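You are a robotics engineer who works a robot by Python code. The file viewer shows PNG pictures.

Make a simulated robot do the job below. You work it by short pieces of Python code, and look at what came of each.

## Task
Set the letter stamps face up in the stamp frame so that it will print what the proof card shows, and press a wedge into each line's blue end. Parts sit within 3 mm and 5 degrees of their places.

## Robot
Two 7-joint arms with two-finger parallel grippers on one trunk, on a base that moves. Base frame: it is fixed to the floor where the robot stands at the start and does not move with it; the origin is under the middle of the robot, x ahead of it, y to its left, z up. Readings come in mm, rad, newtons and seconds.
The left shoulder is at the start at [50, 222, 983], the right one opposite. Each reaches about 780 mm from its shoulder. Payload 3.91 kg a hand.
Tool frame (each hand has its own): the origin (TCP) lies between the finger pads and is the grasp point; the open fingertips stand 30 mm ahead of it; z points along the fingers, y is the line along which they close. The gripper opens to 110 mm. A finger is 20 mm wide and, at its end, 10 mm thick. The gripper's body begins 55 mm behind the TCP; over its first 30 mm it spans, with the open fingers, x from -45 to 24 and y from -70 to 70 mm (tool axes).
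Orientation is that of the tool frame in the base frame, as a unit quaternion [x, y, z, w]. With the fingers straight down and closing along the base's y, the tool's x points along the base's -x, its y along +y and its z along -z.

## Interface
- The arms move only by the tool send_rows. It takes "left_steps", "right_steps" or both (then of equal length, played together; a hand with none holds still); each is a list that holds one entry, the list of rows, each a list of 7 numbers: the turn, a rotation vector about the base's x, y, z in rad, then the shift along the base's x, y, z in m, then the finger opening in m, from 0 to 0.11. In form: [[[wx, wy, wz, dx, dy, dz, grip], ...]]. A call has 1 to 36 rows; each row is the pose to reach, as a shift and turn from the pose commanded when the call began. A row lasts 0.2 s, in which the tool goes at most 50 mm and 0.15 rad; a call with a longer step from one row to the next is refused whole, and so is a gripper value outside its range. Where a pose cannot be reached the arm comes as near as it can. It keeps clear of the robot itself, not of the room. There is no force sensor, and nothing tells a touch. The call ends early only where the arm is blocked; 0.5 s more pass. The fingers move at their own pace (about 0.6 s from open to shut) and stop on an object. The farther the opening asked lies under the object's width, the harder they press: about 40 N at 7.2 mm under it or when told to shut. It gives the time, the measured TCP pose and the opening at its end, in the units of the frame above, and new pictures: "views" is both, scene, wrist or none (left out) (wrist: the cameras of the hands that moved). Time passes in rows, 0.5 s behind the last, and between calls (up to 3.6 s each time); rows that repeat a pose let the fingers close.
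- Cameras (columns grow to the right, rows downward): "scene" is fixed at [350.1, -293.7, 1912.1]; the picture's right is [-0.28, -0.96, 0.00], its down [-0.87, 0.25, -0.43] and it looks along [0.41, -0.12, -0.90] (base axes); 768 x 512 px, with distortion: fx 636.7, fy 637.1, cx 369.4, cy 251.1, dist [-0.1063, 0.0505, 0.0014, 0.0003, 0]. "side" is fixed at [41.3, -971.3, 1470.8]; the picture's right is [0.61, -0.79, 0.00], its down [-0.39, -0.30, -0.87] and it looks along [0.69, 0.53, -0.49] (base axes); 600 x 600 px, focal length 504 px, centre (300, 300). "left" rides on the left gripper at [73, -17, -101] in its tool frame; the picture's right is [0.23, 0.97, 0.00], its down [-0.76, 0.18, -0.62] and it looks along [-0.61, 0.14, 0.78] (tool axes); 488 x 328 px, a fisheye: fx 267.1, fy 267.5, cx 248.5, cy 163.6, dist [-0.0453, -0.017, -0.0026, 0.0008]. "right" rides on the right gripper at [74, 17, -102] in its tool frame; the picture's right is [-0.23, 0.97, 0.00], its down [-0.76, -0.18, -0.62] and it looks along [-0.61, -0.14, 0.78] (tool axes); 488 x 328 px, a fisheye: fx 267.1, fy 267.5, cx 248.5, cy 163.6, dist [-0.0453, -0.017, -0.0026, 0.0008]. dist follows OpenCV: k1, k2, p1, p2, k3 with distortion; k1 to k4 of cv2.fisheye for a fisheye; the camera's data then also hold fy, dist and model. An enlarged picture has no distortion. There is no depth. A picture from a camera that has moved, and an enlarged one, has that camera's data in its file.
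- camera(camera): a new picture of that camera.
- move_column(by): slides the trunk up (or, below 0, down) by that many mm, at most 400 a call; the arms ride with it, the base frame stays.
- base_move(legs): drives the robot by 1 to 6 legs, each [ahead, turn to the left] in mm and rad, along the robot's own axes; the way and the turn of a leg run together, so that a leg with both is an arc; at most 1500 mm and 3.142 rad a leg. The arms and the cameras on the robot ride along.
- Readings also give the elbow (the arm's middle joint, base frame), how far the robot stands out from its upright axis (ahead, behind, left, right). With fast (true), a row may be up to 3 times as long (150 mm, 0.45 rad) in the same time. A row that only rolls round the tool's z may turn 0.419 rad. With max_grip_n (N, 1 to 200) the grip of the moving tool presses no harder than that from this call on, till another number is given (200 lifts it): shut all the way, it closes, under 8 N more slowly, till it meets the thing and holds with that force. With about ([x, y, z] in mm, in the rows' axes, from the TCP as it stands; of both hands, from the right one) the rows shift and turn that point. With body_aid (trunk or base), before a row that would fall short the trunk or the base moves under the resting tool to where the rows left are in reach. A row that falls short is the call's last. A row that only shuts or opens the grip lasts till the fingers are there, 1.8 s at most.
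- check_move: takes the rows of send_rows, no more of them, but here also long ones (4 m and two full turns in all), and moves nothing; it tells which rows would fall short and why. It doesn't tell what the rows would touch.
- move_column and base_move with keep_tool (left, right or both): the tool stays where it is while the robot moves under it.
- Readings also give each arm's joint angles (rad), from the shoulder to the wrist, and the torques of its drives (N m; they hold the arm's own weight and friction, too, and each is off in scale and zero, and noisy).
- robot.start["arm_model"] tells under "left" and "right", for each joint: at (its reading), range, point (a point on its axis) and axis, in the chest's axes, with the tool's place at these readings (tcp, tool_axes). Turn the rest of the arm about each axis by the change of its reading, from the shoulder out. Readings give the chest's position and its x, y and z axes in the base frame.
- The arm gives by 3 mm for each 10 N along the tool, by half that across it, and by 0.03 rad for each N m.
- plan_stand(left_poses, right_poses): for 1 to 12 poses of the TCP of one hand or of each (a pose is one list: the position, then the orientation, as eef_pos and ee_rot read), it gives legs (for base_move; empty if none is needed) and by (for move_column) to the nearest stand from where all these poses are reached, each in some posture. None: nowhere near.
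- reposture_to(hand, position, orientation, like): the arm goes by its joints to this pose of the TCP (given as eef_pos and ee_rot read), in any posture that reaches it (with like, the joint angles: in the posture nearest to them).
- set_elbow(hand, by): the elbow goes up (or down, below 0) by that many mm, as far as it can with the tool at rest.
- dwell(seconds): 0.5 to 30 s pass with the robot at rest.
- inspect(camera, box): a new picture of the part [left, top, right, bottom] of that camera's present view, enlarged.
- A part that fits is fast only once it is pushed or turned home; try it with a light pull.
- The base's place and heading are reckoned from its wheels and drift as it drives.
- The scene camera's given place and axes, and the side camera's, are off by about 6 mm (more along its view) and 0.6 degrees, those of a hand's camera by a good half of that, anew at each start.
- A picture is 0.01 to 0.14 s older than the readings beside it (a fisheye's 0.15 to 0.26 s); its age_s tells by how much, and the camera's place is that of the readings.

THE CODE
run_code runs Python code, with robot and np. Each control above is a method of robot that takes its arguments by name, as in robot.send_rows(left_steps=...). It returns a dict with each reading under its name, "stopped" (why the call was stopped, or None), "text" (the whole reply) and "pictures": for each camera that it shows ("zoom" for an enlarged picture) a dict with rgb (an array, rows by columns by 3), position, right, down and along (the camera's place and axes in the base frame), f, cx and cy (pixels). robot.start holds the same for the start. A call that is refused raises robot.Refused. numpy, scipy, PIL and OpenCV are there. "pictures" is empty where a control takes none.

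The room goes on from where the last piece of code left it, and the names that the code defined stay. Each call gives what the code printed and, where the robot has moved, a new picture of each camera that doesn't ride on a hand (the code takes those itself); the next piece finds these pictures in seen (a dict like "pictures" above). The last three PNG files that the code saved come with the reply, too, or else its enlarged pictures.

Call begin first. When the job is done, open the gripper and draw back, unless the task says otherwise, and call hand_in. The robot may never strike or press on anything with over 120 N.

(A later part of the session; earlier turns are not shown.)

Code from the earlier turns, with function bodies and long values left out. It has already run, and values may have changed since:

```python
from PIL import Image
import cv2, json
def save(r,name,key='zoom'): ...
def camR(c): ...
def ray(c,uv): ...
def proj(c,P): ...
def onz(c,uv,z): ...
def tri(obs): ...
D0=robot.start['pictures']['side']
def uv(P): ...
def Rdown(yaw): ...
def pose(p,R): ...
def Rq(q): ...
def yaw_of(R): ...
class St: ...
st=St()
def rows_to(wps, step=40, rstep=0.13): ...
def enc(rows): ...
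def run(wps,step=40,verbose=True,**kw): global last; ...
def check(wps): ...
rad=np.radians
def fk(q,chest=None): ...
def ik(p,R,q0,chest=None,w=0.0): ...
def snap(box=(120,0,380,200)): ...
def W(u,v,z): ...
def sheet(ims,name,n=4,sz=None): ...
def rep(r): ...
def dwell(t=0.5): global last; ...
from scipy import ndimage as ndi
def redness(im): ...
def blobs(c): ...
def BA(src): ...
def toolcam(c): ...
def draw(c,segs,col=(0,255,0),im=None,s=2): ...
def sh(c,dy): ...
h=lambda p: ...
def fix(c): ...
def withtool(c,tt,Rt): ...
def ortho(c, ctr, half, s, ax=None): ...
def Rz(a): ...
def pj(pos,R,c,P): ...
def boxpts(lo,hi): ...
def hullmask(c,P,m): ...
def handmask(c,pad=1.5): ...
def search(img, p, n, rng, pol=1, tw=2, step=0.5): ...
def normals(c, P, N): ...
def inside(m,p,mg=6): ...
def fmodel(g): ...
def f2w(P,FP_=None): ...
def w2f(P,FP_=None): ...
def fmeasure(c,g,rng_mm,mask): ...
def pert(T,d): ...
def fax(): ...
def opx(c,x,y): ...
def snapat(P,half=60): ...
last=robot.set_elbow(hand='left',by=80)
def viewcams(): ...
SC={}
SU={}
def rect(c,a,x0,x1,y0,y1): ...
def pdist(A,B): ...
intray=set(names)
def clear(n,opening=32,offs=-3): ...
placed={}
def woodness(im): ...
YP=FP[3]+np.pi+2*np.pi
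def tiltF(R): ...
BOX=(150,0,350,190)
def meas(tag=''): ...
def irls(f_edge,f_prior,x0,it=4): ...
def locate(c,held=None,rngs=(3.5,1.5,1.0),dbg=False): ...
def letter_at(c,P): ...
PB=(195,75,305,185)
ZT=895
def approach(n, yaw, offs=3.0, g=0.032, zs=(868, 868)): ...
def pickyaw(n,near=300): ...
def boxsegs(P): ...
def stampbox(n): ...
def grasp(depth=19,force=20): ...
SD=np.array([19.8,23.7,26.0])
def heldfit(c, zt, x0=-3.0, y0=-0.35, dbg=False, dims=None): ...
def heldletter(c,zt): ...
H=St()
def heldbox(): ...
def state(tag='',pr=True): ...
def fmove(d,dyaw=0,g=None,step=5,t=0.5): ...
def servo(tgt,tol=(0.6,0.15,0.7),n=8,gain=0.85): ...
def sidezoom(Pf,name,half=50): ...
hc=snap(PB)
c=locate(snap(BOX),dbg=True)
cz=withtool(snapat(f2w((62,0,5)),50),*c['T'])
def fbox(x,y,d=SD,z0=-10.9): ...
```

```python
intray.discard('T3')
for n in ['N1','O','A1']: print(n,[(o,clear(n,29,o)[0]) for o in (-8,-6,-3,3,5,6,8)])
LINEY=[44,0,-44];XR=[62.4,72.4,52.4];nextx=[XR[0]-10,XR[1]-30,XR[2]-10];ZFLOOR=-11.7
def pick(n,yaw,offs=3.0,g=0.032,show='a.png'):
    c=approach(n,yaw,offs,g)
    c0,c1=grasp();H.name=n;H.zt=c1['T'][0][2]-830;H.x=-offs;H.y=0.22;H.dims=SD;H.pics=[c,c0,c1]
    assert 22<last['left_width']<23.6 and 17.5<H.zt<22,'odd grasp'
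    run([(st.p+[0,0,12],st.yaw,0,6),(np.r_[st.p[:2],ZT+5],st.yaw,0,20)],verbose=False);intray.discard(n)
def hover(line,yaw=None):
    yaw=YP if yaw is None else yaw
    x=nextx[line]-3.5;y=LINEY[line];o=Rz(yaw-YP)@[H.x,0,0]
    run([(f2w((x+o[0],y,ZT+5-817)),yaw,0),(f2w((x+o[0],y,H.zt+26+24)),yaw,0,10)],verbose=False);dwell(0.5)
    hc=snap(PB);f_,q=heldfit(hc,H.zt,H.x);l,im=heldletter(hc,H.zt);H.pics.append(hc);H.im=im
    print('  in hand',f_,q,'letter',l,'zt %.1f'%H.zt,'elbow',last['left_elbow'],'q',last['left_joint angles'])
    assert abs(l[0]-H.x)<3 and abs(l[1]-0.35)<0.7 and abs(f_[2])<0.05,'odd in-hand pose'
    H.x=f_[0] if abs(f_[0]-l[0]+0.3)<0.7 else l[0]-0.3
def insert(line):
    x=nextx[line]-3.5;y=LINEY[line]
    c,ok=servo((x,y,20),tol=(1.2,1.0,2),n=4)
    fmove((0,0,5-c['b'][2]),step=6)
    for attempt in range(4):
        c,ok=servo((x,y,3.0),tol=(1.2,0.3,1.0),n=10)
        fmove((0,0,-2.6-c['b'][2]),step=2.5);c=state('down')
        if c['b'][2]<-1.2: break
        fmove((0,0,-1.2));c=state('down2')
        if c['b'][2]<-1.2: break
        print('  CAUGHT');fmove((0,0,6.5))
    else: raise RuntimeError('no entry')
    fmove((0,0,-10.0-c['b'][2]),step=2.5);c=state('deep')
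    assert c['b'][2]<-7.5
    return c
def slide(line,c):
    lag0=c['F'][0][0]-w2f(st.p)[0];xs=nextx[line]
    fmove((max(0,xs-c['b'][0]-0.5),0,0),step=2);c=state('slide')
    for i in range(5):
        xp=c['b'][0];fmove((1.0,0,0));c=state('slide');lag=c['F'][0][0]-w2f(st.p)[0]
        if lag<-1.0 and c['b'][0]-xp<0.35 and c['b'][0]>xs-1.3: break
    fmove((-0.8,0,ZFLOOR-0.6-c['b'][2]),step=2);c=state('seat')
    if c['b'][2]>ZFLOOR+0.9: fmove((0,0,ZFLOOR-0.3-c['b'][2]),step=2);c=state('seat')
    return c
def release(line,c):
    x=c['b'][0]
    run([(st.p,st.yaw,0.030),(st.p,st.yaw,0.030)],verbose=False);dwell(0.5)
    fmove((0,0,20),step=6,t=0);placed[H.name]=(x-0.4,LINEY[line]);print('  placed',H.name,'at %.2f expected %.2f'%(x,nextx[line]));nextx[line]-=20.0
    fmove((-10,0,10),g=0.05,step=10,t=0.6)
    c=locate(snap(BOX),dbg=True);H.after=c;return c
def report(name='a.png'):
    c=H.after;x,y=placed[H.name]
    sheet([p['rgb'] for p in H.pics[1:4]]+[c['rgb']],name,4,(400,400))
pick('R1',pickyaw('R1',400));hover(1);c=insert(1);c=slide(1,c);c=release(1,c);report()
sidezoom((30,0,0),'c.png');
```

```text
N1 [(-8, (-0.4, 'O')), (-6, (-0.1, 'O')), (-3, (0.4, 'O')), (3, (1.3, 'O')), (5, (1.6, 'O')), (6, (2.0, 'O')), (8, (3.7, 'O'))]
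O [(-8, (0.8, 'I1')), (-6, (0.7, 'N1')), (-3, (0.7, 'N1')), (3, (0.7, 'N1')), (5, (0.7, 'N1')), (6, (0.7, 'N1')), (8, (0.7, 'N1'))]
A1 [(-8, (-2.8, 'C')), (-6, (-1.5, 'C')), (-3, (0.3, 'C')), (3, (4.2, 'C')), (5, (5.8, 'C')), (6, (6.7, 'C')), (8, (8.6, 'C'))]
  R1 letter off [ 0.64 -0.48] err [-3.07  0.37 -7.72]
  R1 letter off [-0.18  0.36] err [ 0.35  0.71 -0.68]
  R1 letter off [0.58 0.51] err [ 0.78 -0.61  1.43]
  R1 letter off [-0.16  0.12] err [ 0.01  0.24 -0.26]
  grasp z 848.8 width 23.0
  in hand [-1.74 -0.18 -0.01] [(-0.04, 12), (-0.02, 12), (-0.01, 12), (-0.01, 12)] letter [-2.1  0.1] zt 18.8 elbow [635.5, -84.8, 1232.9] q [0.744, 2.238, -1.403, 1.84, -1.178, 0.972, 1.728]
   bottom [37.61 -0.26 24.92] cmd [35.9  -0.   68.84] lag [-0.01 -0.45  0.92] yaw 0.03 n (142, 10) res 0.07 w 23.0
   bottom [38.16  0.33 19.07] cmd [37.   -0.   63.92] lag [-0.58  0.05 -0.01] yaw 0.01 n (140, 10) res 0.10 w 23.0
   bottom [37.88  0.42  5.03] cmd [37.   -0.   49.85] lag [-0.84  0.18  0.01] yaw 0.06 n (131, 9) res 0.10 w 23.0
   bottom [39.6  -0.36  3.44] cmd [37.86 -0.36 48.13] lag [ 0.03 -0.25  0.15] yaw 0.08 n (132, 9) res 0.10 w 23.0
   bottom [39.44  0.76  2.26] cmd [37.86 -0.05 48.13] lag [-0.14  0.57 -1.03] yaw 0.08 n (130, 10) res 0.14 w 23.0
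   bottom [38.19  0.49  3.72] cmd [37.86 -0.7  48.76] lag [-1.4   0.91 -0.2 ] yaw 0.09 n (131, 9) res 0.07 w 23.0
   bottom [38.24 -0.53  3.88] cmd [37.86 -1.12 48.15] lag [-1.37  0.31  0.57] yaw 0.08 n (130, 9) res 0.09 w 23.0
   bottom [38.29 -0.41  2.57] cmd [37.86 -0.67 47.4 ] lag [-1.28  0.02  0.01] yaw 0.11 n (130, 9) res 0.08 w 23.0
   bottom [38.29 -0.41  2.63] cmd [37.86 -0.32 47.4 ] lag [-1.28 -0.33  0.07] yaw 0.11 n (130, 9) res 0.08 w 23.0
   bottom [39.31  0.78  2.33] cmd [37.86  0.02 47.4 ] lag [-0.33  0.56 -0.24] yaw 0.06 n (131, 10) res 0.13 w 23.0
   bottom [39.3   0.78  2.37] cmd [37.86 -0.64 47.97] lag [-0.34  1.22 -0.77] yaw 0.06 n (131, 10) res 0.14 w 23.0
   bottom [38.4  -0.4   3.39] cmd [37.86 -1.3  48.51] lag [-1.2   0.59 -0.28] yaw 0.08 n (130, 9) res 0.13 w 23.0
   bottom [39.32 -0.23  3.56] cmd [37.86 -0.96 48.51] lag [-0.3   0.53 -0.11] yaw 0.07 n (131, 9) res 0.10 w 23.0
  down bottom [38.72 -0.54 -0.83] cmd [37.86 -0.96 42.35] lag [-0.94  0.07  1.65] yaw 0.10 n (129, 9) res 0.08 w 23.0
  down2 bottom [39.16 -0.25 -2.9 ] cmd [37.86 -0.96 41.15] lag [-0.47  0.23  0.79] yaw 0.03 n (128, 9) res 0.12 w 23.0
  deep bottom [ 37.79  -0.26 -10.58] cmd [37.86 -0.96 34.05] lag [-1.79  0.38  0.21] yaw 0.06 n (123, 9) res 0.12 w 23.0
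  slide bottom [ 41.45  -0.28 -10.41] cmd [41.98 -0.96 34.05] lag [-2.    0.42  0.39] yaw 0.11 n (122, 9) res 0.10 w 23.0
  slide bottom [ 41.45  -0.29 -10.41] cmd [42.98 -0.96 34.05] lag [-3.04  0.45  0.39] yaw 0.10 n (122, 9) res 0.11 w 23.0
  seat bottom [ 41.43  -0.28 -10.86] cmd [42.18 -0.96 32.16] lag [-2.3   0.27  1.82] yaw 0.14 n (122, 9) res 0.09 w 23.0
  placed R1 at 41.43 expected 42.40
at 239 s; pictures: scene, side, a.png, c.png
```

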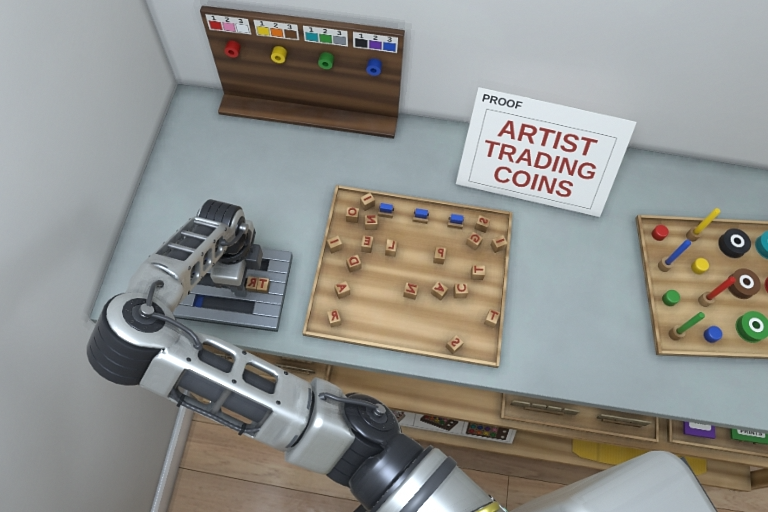

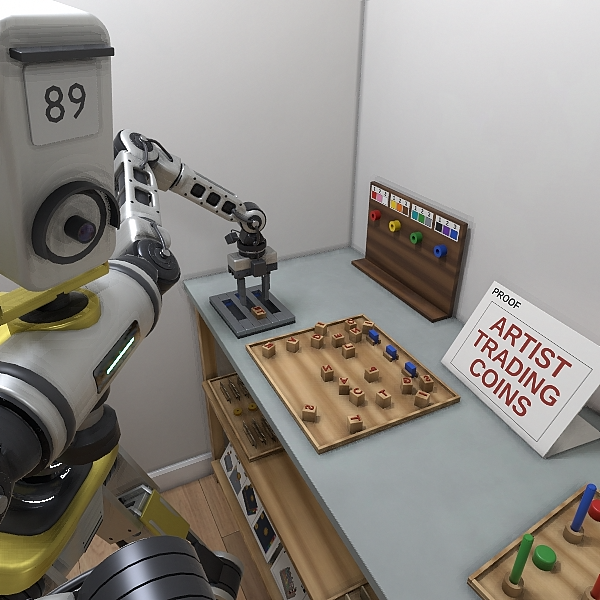

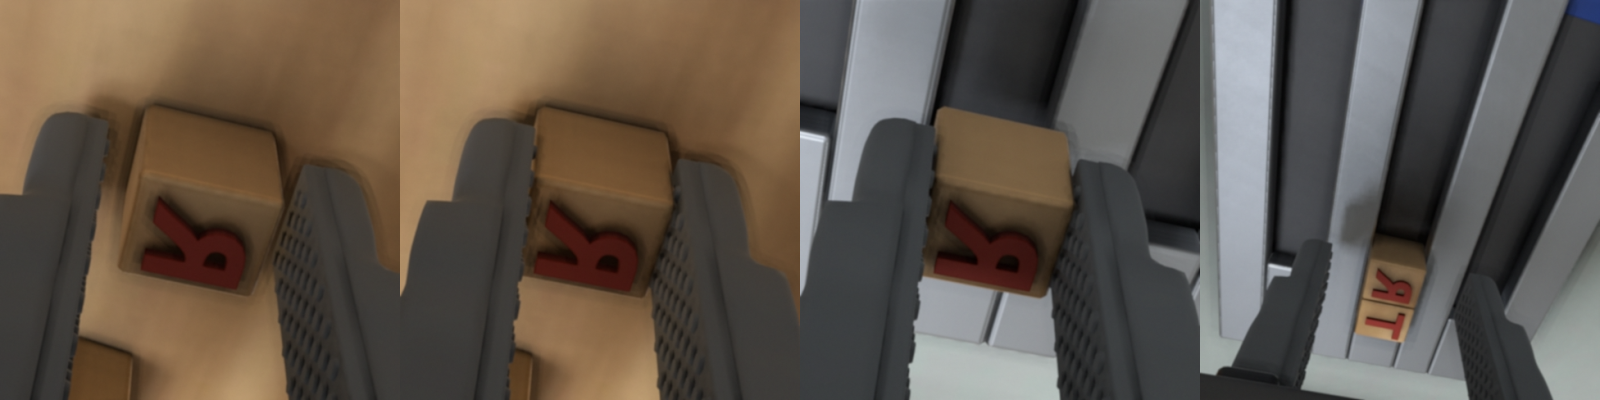

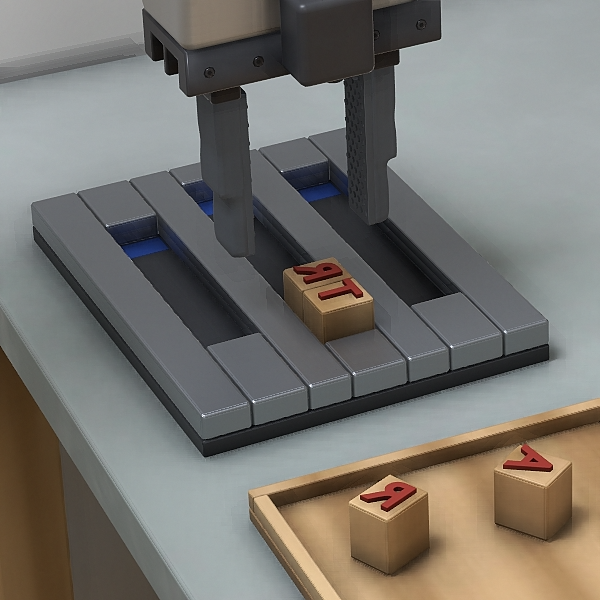

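```python
import io,contextlib
def do(n,line,near=300,offs=3.0,g=0.032,quiet=True):
    print(n,'clear',clear(n,g*1000,-offs),'yaw %.0f'%np.degrees(pickyaw(n,near)))
    assert clear(n,g*1000,-offs)[0][0]>3
    buf=io.StringIO()
    try:
        with contextlib.redirect_stdout(buf):
            pick(n,pickyaw(n,near),offs,g);hover(line);c=insert(line);c=slide(line,c);c=release(line,c)
    except BaseException:
        print(buf.getvalue());raise
    L=buf.getvalue().splitlines();print('\n'.join(l[:150] for l in L if not l.startswith('   bottom') and 'letter off' not in l),'| servo steps',sum(l.startswith('   bottom') for l in L))
    return [p['rgb'] for p in H.pics[1:4]]+[H.after['rgb']]
ims=[]
for n,near in [('A2',360),('D',360),('I3',360)]:
    ims+=do(n,1,near)
sheet(ims,'a.png',4,(380,380));sidezoom((10,0,0),'c.png');
```

```text
A2 clear [(18.7, 'D'), (27.5, 'R2')] yaw 366
  grasp z 848.4 width 23.2
  in hand [-2.84 -0.13 -0.02] [(-0.04, 12), (-0.13, 5), (0.03, 12), (-0.02, 12)] letter [-2.4 -0. ] zt 18.4 elbow [629.8, -83.1, 1229.0] q [0.759, 2.2
  down bottom [18.84  0.8  -1.26] cmd [16.47  1.15 41.49] lag [-0.49 -0.73  1.64] yaw 0.10 n (131, 10) res 0.13 w 23.2
  deep bottom [ 18.85   0.48 -10.37] cmd [16.47  1.15 32.75] lag [-0.51 -0.79  1.26] yaw 0.14 n (121, 8) res 0.10 w 23.2
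  slide bottom [ 21.24   0.5  -10.92] cmd [19.51  1.15 32.75] lag [-1.09 -0.84  0.73] yaw 0.14 n (123, 8) res 0.13 w 23.2
  slide bottom [ 21.56   0.47 -10.9 ] cmd [20.51  1.15 32.75] lag [-1.67 -0.93  0.75] yaw 0.16 n (122, 8) res 0.10 w 23.2
  seat bottom [ 21.65   0.49 -11.02] cmd [19.71  1.15 31.35] lag [-0.76 -0.92  2.03] yaw 0.13 n (122, 8) res 0.11 w 23.2
  placed A2 at 21.65 expected 22.40 | servo steps 12
D clear [(7.8, 'E'), (28.9, 'I3')] yaw 369
  grasp z 848.4 width 23.1
  in hand [-3.33  0.12 -0.02] [(-0.06, 12), (-0.07, 12), (0.02, 12), (-0.06, 12)] letter [-3.35  0.1 ] zt 18.4 elbow [634.7, -83.3, 1229.3] q [0.766, 
  down bottom [-1.74  0.32 -2.51] cmd [-4.39  0.37 41.36] lag [-0.46 -0.32  0.51] yaw 0.11 n (155, 33) res 0.11 w 23.0
  deep bottom [-1.6  -0.12 -9.6 ] cmd [-4.39  0.37 33.87] lag [-0.33 -0.87  0.91] yaw 0.11 n (145, 26) res 0.12 w 23.0
  slide bottom [ 1.6  -0.11 -9.55] cmd [-0.89  0.37 33.87] lag [-0.59 -0.7   0.97] yaw 0.16 n (146, 31) res 0.10 w 23.0
  slide bottom [  1.89  -0.15 -10.51] cmd [ 0.11  0.37 33.87] lag [-1.34 -0.93  0.  ] yaw 0.17 n (145, 29) res 0.11 w 23.0
  seat bottom [  1.92  -0.17 -11.31] cmd [-0.69  0.37 32.08] lag [-0.52 -1.02  0.99] yaw 0.23 n (138, 24) res 0.11 w 23.0
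  placed D at 1.92 expected 2.40 | servo steps 13
I3 clear [(26.2, 'E'), (33.2, 'O')] yaw 370
  I3 letter off [0.65 0.93] err [ 1.9  -0.06 -7.09]
  I3 letter off [0.16 0.57] err [-0.62  1.29 -0.99]
  I3 letter off [1.1  0.45] err [ 0.53 -0.28  1.17]
  grasp z 847.5 width 23.3

Traceback (most recent call last):
  File "code33", line 16, in <module>
    ims+=do(n,1,near)
         ~~^^^^^^^^^^
  File "code33", line 9, in do
    pick(n,pickyaw(n,near),offs,g);hover(line);c=insert(line);c=slide(line,c);c=release(line,c)
    ~~~~^^^^^^^^^^^^^^^^^^^^^^^^^^
  File "code32", line 8, in pick
    assert 22<last['left_width']<23.6 and 17.5<H.zt<22,'odd grasp'
           ^^^^^^^^^^^^^^^^^^^^^^^^^^^^^^^^^^^^^^^^^^^
AssertionError: odd grasp
at 314 s; pictures: scene, side, 604_zoom.png, 607_zoom.png, 610_zoom.png
```

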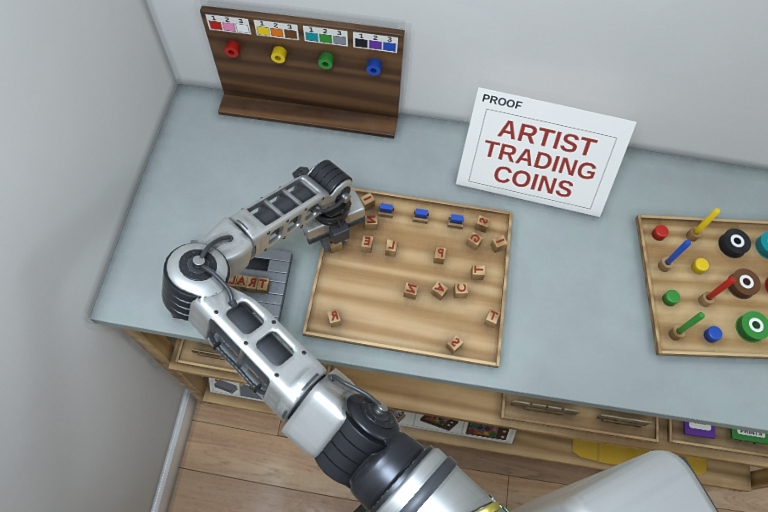

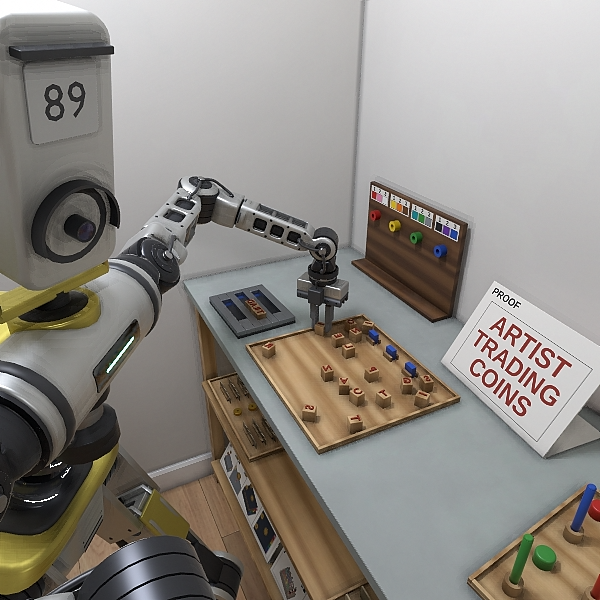

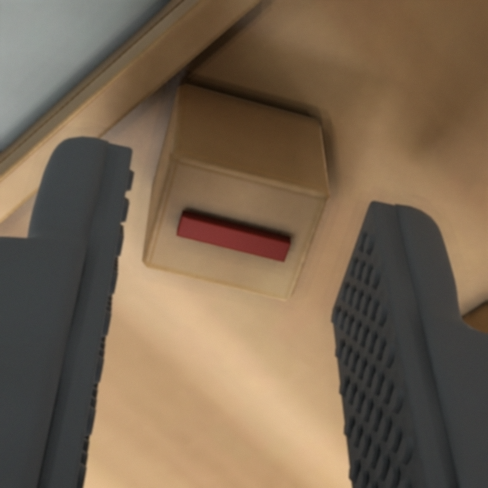

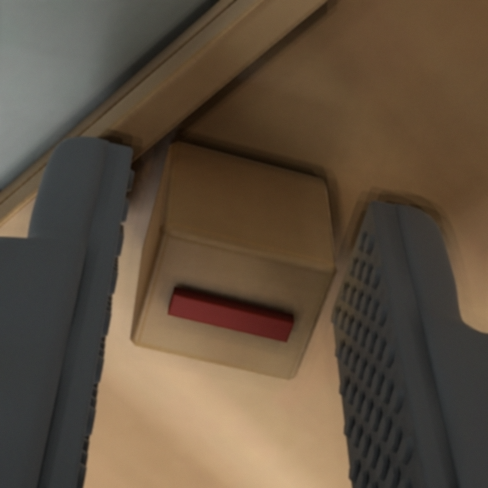

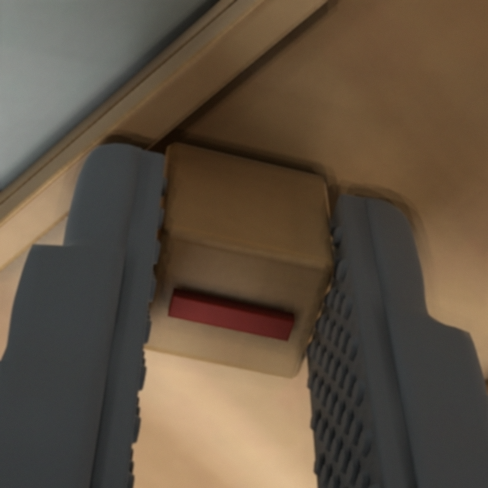

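```python
def grasp(zg=849.8,force=20):
    g=st.g;z=fix(snap(PB))['T'][0][2];run([(st.p-[0,0,z-zg-0.5],st.yaw,g,6)],verbose=False);dwell(0.5)
    for i in range(3):
        c0=fix(snap(PB));e=zg-c0['T'][0][2]
        if abs(e)<1.2: break
        run([(st.p+[0,0,e*0.8],st.yaw,g,6)],verbose=False);dwell(0.5)
    run([(st.p,st.yaw,0.0),(st.p,st.yaw,0.0),(st.p,st.yaw,0.0)],verbose=False,max_grip_n=force);dwell(0.5)
    c1=fix(snap(PB));print('  grasp z %.1f width %.1f'%(c1['T'][0][2],last['left_width']))
    return c0,c1
run([(st.p,st.yaw,0.032),(st.p,st.yaw,0.032)],verbose=False);dwell(0.5)
run([(st.p+[0,0,15],st.yaw,0.032,6)],verbose=False)
ims+=do('I3',1,360)
sheet(ims,'a.png',4,(380,380));sidezoom((10,0,0),'c.png');
```

```text
I3 clear [(26.2, 'E'), (33.2, 'O')] yaw 370
  grasp z 850.7 width 23.1
  in hand [-2.13  0.01 -0.01] [(-0.05, 12), (-0.13, 3), (0.03, 12), (-0.04, 12)] letter [-1.85  0.05] zt 20.7 elbow [632.6, -75.3, 1226.2] q [0.803, 2
  down bottom [-20.93   0.03  -2.28] cmd [-22.8   -0.22  44.28] lag [-0.11  0.05  0.15] yaw -0.08 n (146, 30) res 0.10 w 23.1
  deep bottom [-20.83  -0.31  -9.91] cmd [-22.8   -0.22  36.56] lag [-0.01 -0.47  0.24] yaw -0.06 n (141, 30) res 0.08 w 23.1
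  slide bottom [-18.14  -0.3   -9.79] cmd [-20.08  -0.22  36.56] lag [-0.04 -0.25  0.37] yaw -0.08 n (142, 30) res 0.11 w 23.1
  slide bottom [-17.81  -0.16  -9.78] cmd [-19.08  -0.22  36.56] lag [-0.63 -0.14  0.37] yaw -0.09 n (142, 30) res 0.10 w 23.1
  slide bottom [-17.37  -0.26 -10.88] cmd [-18.08  -0.22  36.56] lag [-1.13 -0.19 -0.72] yaw -0.10 n (142, 30) res 0.10 w 23.1
  slide bottom [-17.18  -0.23 -10.75] cmd [-17.08  -0.22  36.56] lag [-1.75 -0.34 -0.58] yaw -0.10 n (143, 30) res 0.07 w 23.1
  seat bottom [-17.04  -0.25 -10.98] cmd [-17.88  -0.22  35.01] lag [-0.91 -0.27  0.73] yaw -0.08 n (144, 30) res 0.09 w 23.1
  placed I3 at -17.04 expected -17.60 | servo steps 6
at 346 s; pictures: scene, side, a.png, c.png
```

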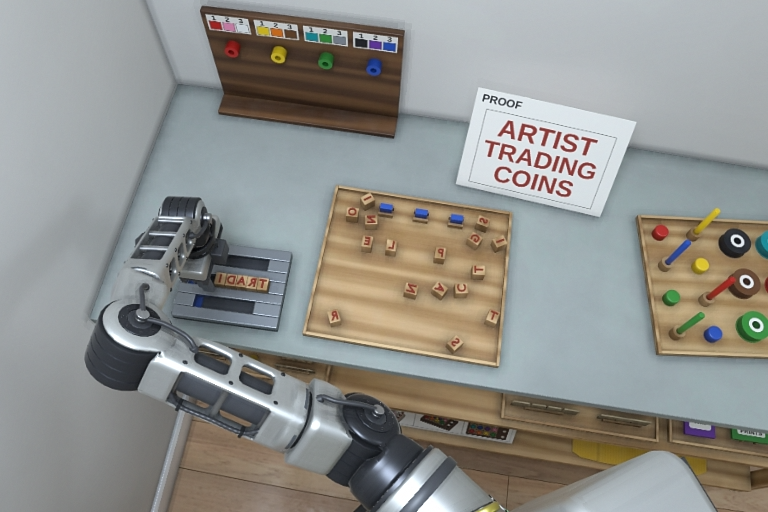

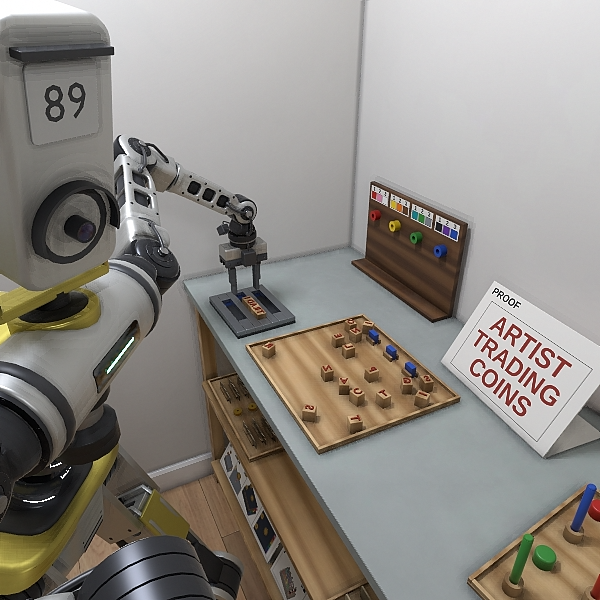

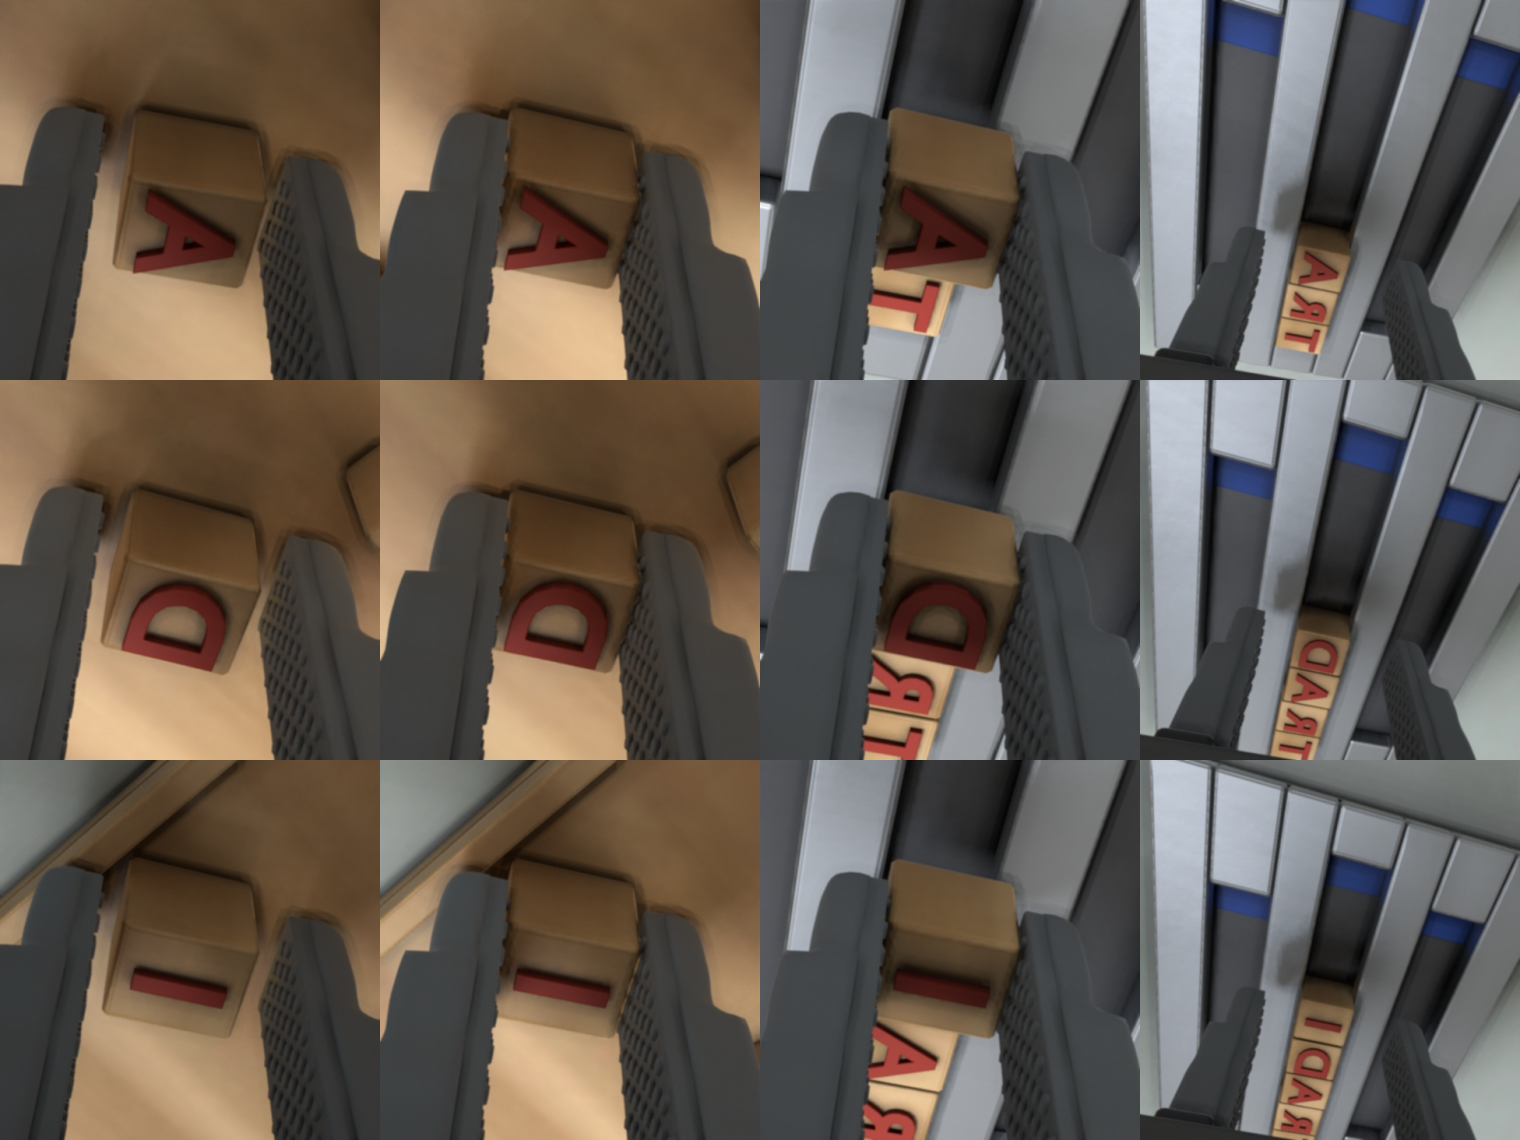

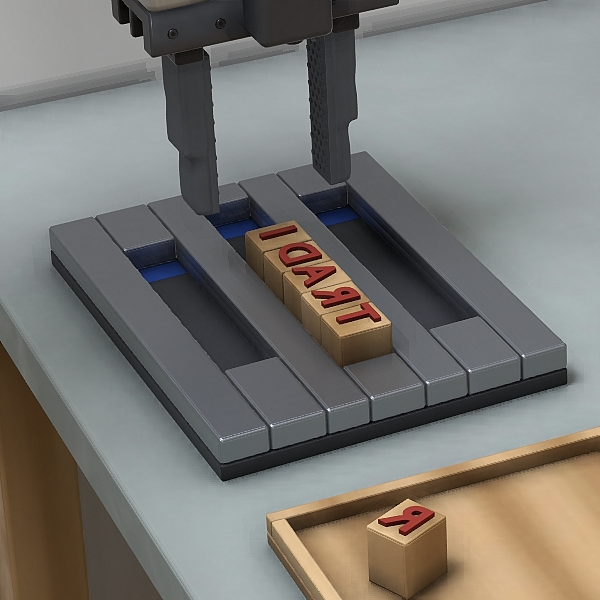

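```python
SU['N1']+=np.pi
print(clear('N1',29,-7.5),np.degrees(pickyaw('N1',200)))
c=approach('N1',pickyaw('N1',200),7.5,0.029)
cz=withtool(snap((170,50,330,200)),*c['T'])
segs=boxsegs(stampbox('N1'))+boxsegs(stampbox('O'))
im=draw(cz,segs);tt,Rt=c['T'];segs=[]
for s in (1,-1):
    P=np.array([(-10,s*14.5,0),(10,s*14.5,0),(10,s*24.5,0),(-10,s*24.5,0)])@Rt.T+tt;P[:,2]=830;segs+=[(P[i],P[(i+1)%4]) for i in range(4)]
Image.fromarray(draw(cz,segs,(255,255,0),im)).save('a.png');print(last['left_joint angles'])
```

```text
[(3.2, 'O'), (15.4, 'E')] 165.39999999999998
  N1 letter off [0.72 0.32] err [ 0.6  -0.67 -7.08]
  N1 letter off [ 0.24 -0.39] err [ 0.1  -0.57  0.14]
[0.944, 1.426, -1.019, 1.501, -1.651, 1.497, -2.309]
at 357 s; pictures: scene, side, a.png
```

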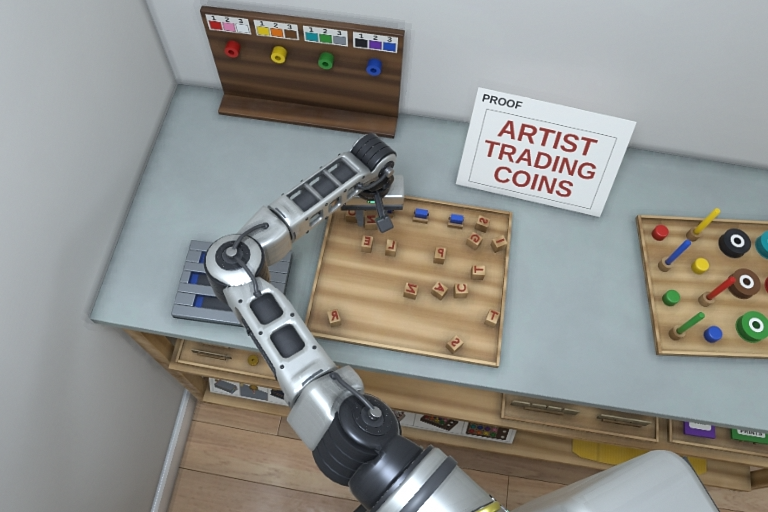

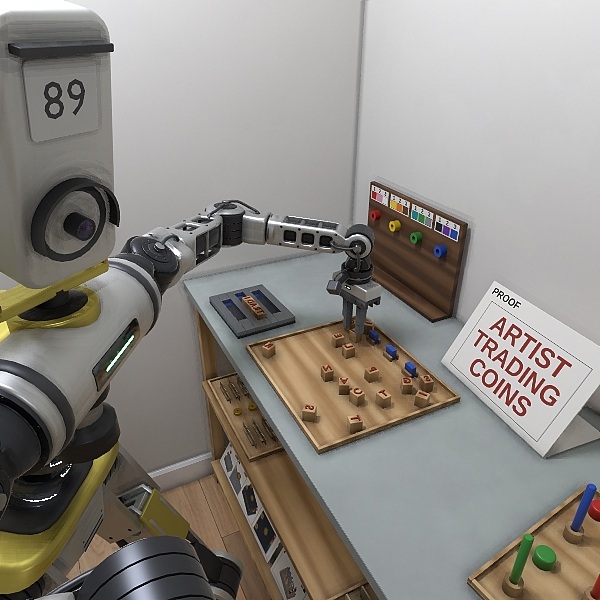

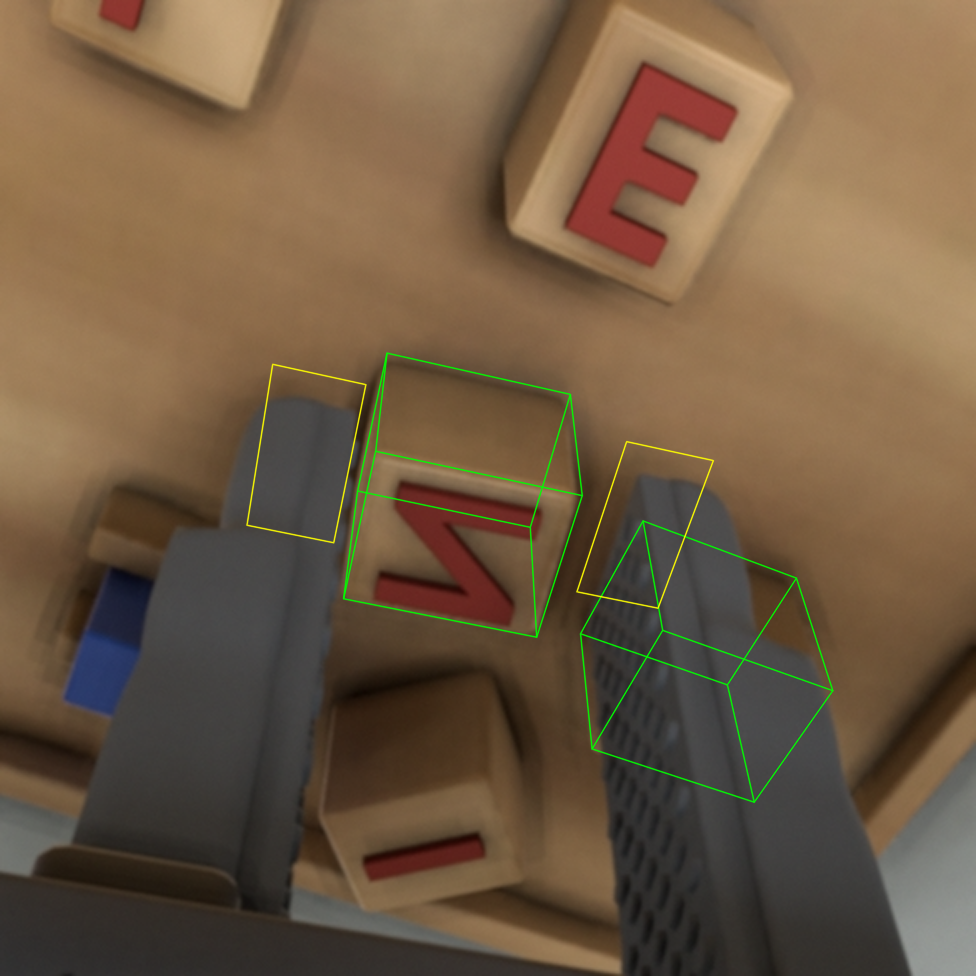

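```python
def heldletter(c,zt):
    t=toolcam(c);s=10;x0=H.x
    im=ortho(t,np.array([x0,0,zt-1.6]),(14,14),s,(np.array([0,1.,0]),np.array([1.,0,0])));m=redness(im)>0.2
    m[:40]=False;m[-40:]=False;m[:,:35]=False;m[:,-38:]=False
    lab,k=ndi.label(m);m=lab==(1+np.argmax(ndi.sum(m,lab,range(1,k+1))));ys,xs=np.nonzero(m)
    return np.array([x0-((xs.min()+xs.max()+1)/2/s-14),-((ys.min()+ys.max()+1)/2/s-14)]),im
ims=do('N1',1,200,7.5,0.029)
ims+=do('G',1,150)
sheet(ims,'a.png',4,(380,380));sidezoom((0,0,0),'c.png');
```

```text
N1 clear [(3.2, 'O'), (15.4, 'E')] yaw 165
  grasp z 849.8 width 23.0
  in hand [-6.49 -0.1  -0.02] [(-0.03, 12), (-0.05, 12), (-0.04, 12), (0.01, 12)] letter [-6.4  0.1] zt 19.8 elbow [635.6, -79.5, 1217.4] q [0.803, 2.
  down bottom [-41.12  -0.19  -2.67] cmd [-46.34  -0.35  42.99] lag [-1.24 -0.08  0.17] yaw 0.12 n (117, 30) res 0.07 w 23.0
  deep bottom [-40.75  -0.26  -9.76] cmd [-46.34  -0.35  35.66] lag [-0.87 -0.29  0.41] yaw 0.09 n (114, 30) res 0.10 w 23.0
  slide bottom [-38.62  -0.22 -10.45] cmd [-43.7   -0.35  35.66] lag [-1.37 -0.25 -0.28] yaw 0.08 n (116, 30) res 0.06 w 23.0
  slide bottom [-38.    -0.19  -9.67] cmd [-42.7   -0.35  35.66] lag [-1.74 -0.07  0.51] yaw 0.13 n (118, 30) res 0.07 w 23.0
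  slide bottom [-37.4   -0.22  -9.72] cmd [-41.7   -0.35  35.66] lag [-1.96 -0.28  0.48] yaw 0.08 n (117, 30) res 0.07 w 23.0
  slide bottom [-37.22  -0.22  -9.67] cmd [-40.7   -0.35  35.66] lag [-2.72 -0.26  0.54] yaw 0.06 n (117, 30) res 0.07 w 23.0
  seat bottom [-37.11  -0.2  -10.62] cmd [-41.5   -0.35  33.03] lag [-1.98 -0.29  2.19] yaw 0.13 n (116, 30) res 0.07 w 23.0
  seat bottom [-37.2   -0.27 -11.07] cmd [-41.5   -0.35  31.66] lag [-2.05 -0.34  3.13] yaw 0.12 n (116, 30) res 0.14 w 23.0
  placed N1 at -37.20 expected -37.60 | servo steps 5
G clear [(11.2, 'I2'), (15.1, 'W3')] yaw 124
  grasp z 850.7 width 22.9
  in hand [-3.16  0.14 -0.01] [(-0.01, 12), (-0.41, 10), (0.01, 12), (-0.02, 12)] letter [-3.    0.25] zt 20.7 elbow [633.0, -81.2, 1218.3] q [0.808, 
  down bottom [-61.37  -0.13  -1.88] cmd [-64.1    0.22  44.37] lag [-0.53 -0.74  0.45] yaw 0.03 n (93, 30) res 0.08 w 22.9
  deep bottom [-60.71   0.2   -9.68] cmd [-64.1    0.22  36.26] lag [ 0.14 -0.38  0.76] yaw 0.04 n (89, 30) res 0.07 w 22.9
  slide bottom [-58.76  -0.14  -9.88] cmd [-61.49   0.22  36.26] lag [-0.54 -0.8   0.56] yaw 0.04 n (94, 30) res 0.05 w 22.9
  slide bottom [-57.92  -0.14  -9.76] cmd [-60.49   0.22  36.26] lag [-0.65 -0.73  0.69] yaw 0.05 n (95, 30) res 0.06 w 22.9
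  slide bottom [-57.52   0.59  -9.72] cmd [-59.49   0.22  36.26] lag [-1.21  0.09  0.73] yaw 0.02 n (94, 30) res 0.07 w 22.9
  slide bottom [-57.01   0.59  -9.81] cmd [-58.49   0.22  36.26] lag [-1.63  0.01  0.65] yaw 0.02 n (94, 30) res 0.07 w 22.9
  slide bottom [-56.91   0.59  -9.81] cmd [-57.49   0.22  36.26] lag [-2.53  0.02  0.64] yaw 0.02 n (94, 30) res 0.07 w 22.9
  seat bottom [-57.04   0.6  -12.44] cmd [-58.29   0.22  33.77] lag [-1.87  0.07  0.51] yaw 0.02 n (94, 30) res 0.07 w 22.9
  placed G at -57.04 expected -57.60 | servo steps 5
at 437 s; pictures: scene, side, a.png, c.png
```

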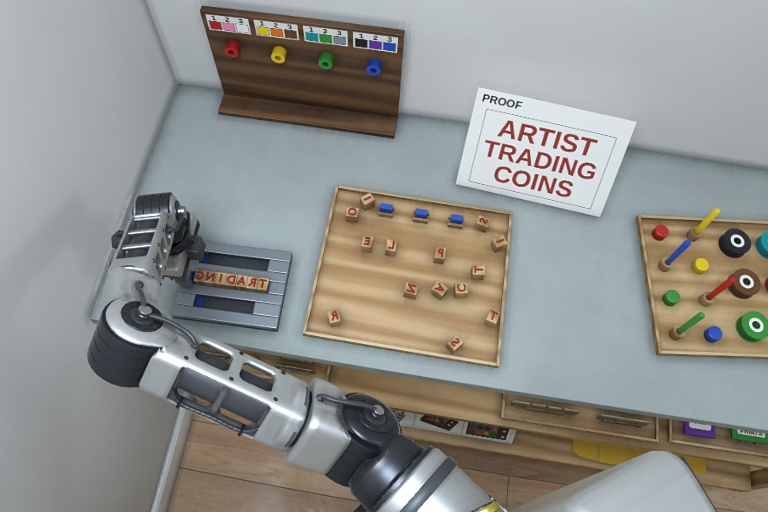

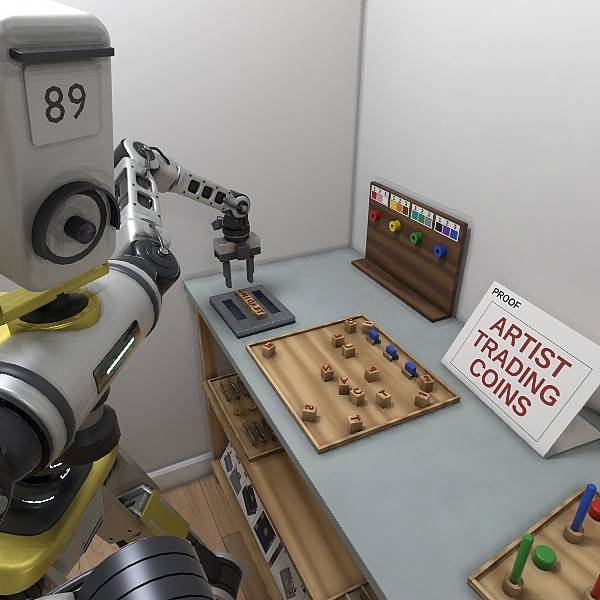

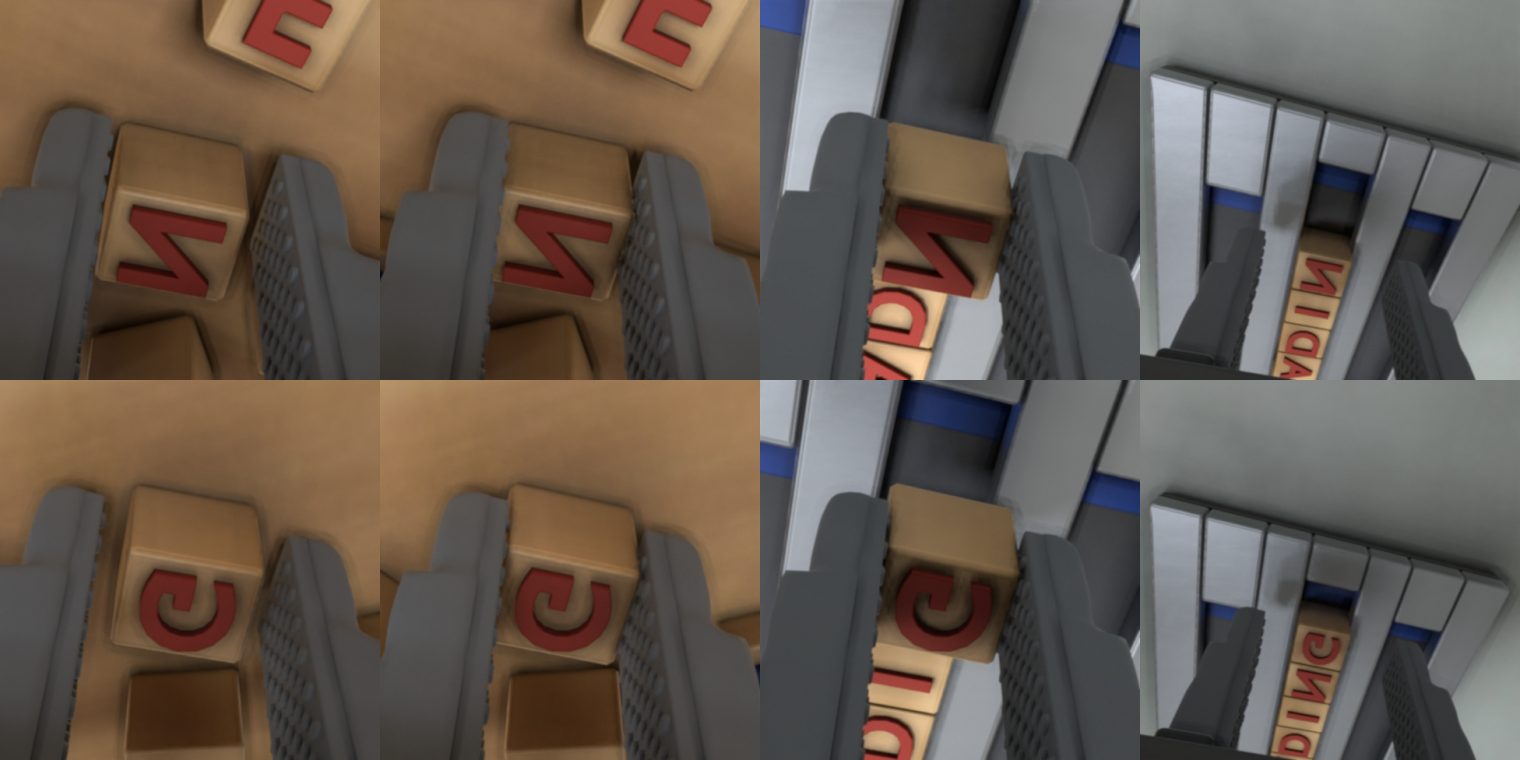

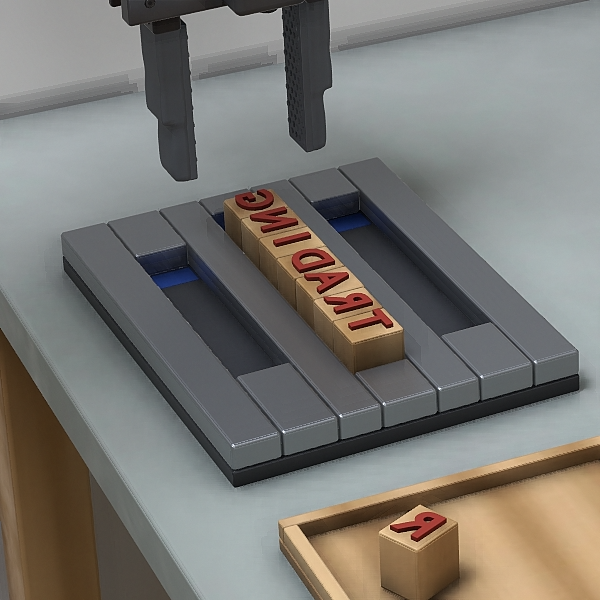

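```python
ims=do('A1',0,300,-5.0,0.030)
sheet(ims,'a.png',4,(380,380))
out=[]
for n,y in [('S2',200),('S1',200)]:
    d=Rdown(rad(y))[:,0]
    up=st.p.copy();up[2]=max(up[2],ZT)
    run([(up,st.yaw,0.05,20),(np.r_[(SC[n]-45*d)[:2],ZT],rad(y),0.05),(np.r_[(SC[n]-45*d)[:2],872],rad(y),0.05,10)],verbose=False);dwell(0.7)
    c=fix(snapat(SC[n],42));a=SU[n];upv=np.array([np.cos(a),np.sin(a),0]);lf=np.array([-upv[1],upv[0],0])
    im=ortho(c,SC[n]+[0,0,2],(14,14),16,(upv,lf))
    s=redness(im);m=(s>0.2)&(im[...,0]>0.8*np.median(im[...,0][s>0.2]));cy,cx=ndi.center_of_mass(m)
    m2=cv2.warpAffine(m.astype(np.uint8),np.array([[-1,0,2*cx],[0,-1,2*cy]]),m.shape[::-1])>0
    print(n,'IoU with 180 turn',(m&m2).sum()/(m|m2).sum())
    out+=[im,np.dstack([m,m2,m2]).astype(np.uint8)*255]
sheet(out,'b.png',4)
```

```text
A1 clear [(5.6, 'C'), (10.4, 'N2')] yaw 305
  grasp z 850.2 width 23.2
  in hand [ 5.31  0.04 -0.01] [(-0.02, 12), (-0.02, 12), (-0.0, 12), (-0.01, 12)] letter [5.35 0.15] zt 20.2 elbow [663.4, -104.1, 1216.2] q [0.691, 2
  down bottom [47.76 44.53 -1.1 ] cmd [55.09 44.63 43.31] lag [-1.94 -0.36  1.79] yaw 0.05 n (36, 0) res 0.08 w 23.2
  down2 bottom [48.25 43.71 -4.23] cmd [55.09 44.63 42.11] lag [-1.43 -1.17 -0.14] yaw 0.05 n (35, 0) res 0.10 w 23.2
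  deep bottom [49.11 43.37 -8.19] cmd [55.09 44.63 36.33] lag [-0.6  -1.54  1.67] yaw -0.01 n (32, 0) res 0.11 w 23.2
  slide bottom [50.89 43.99 -8.83] cmd [57.87 44.63 36.33] lag [-1.61 -0.89  1.04] yaw 0.04 n (32, 0) res 0.12 w 23.2
  slide bottom [51.3  44.16 -8.73] cmd [58.87 44.63 36.33] lag [-2.13 -0.75  1.12] yaw 0.03 n (32, 0) res 0.08 w 23.2
  slide bottom [51.58 44.21 -9.22] cmd [59.87 44.63 36.33] lag [-2.6  -0.6   0.61] yaw 0.03 n (33, 0) res 0.18 w 23.2
  seat bottom [ 51.68  43.45 -11.42] cmd [59.07 44.63 33.25] lag [-1.87 -1.48  1.51] yaw 0.01 n (32, 0) res 0.05 w 23.2
  placed A1 at 51.68 expected 52.40 | servo steps 4
S2 IoU with 180 turn 0.7900398406374503
S1 IoU with 180 turn 0.8571784853271261
at 480 s; pictures: scene, side, a.png, b.png
```

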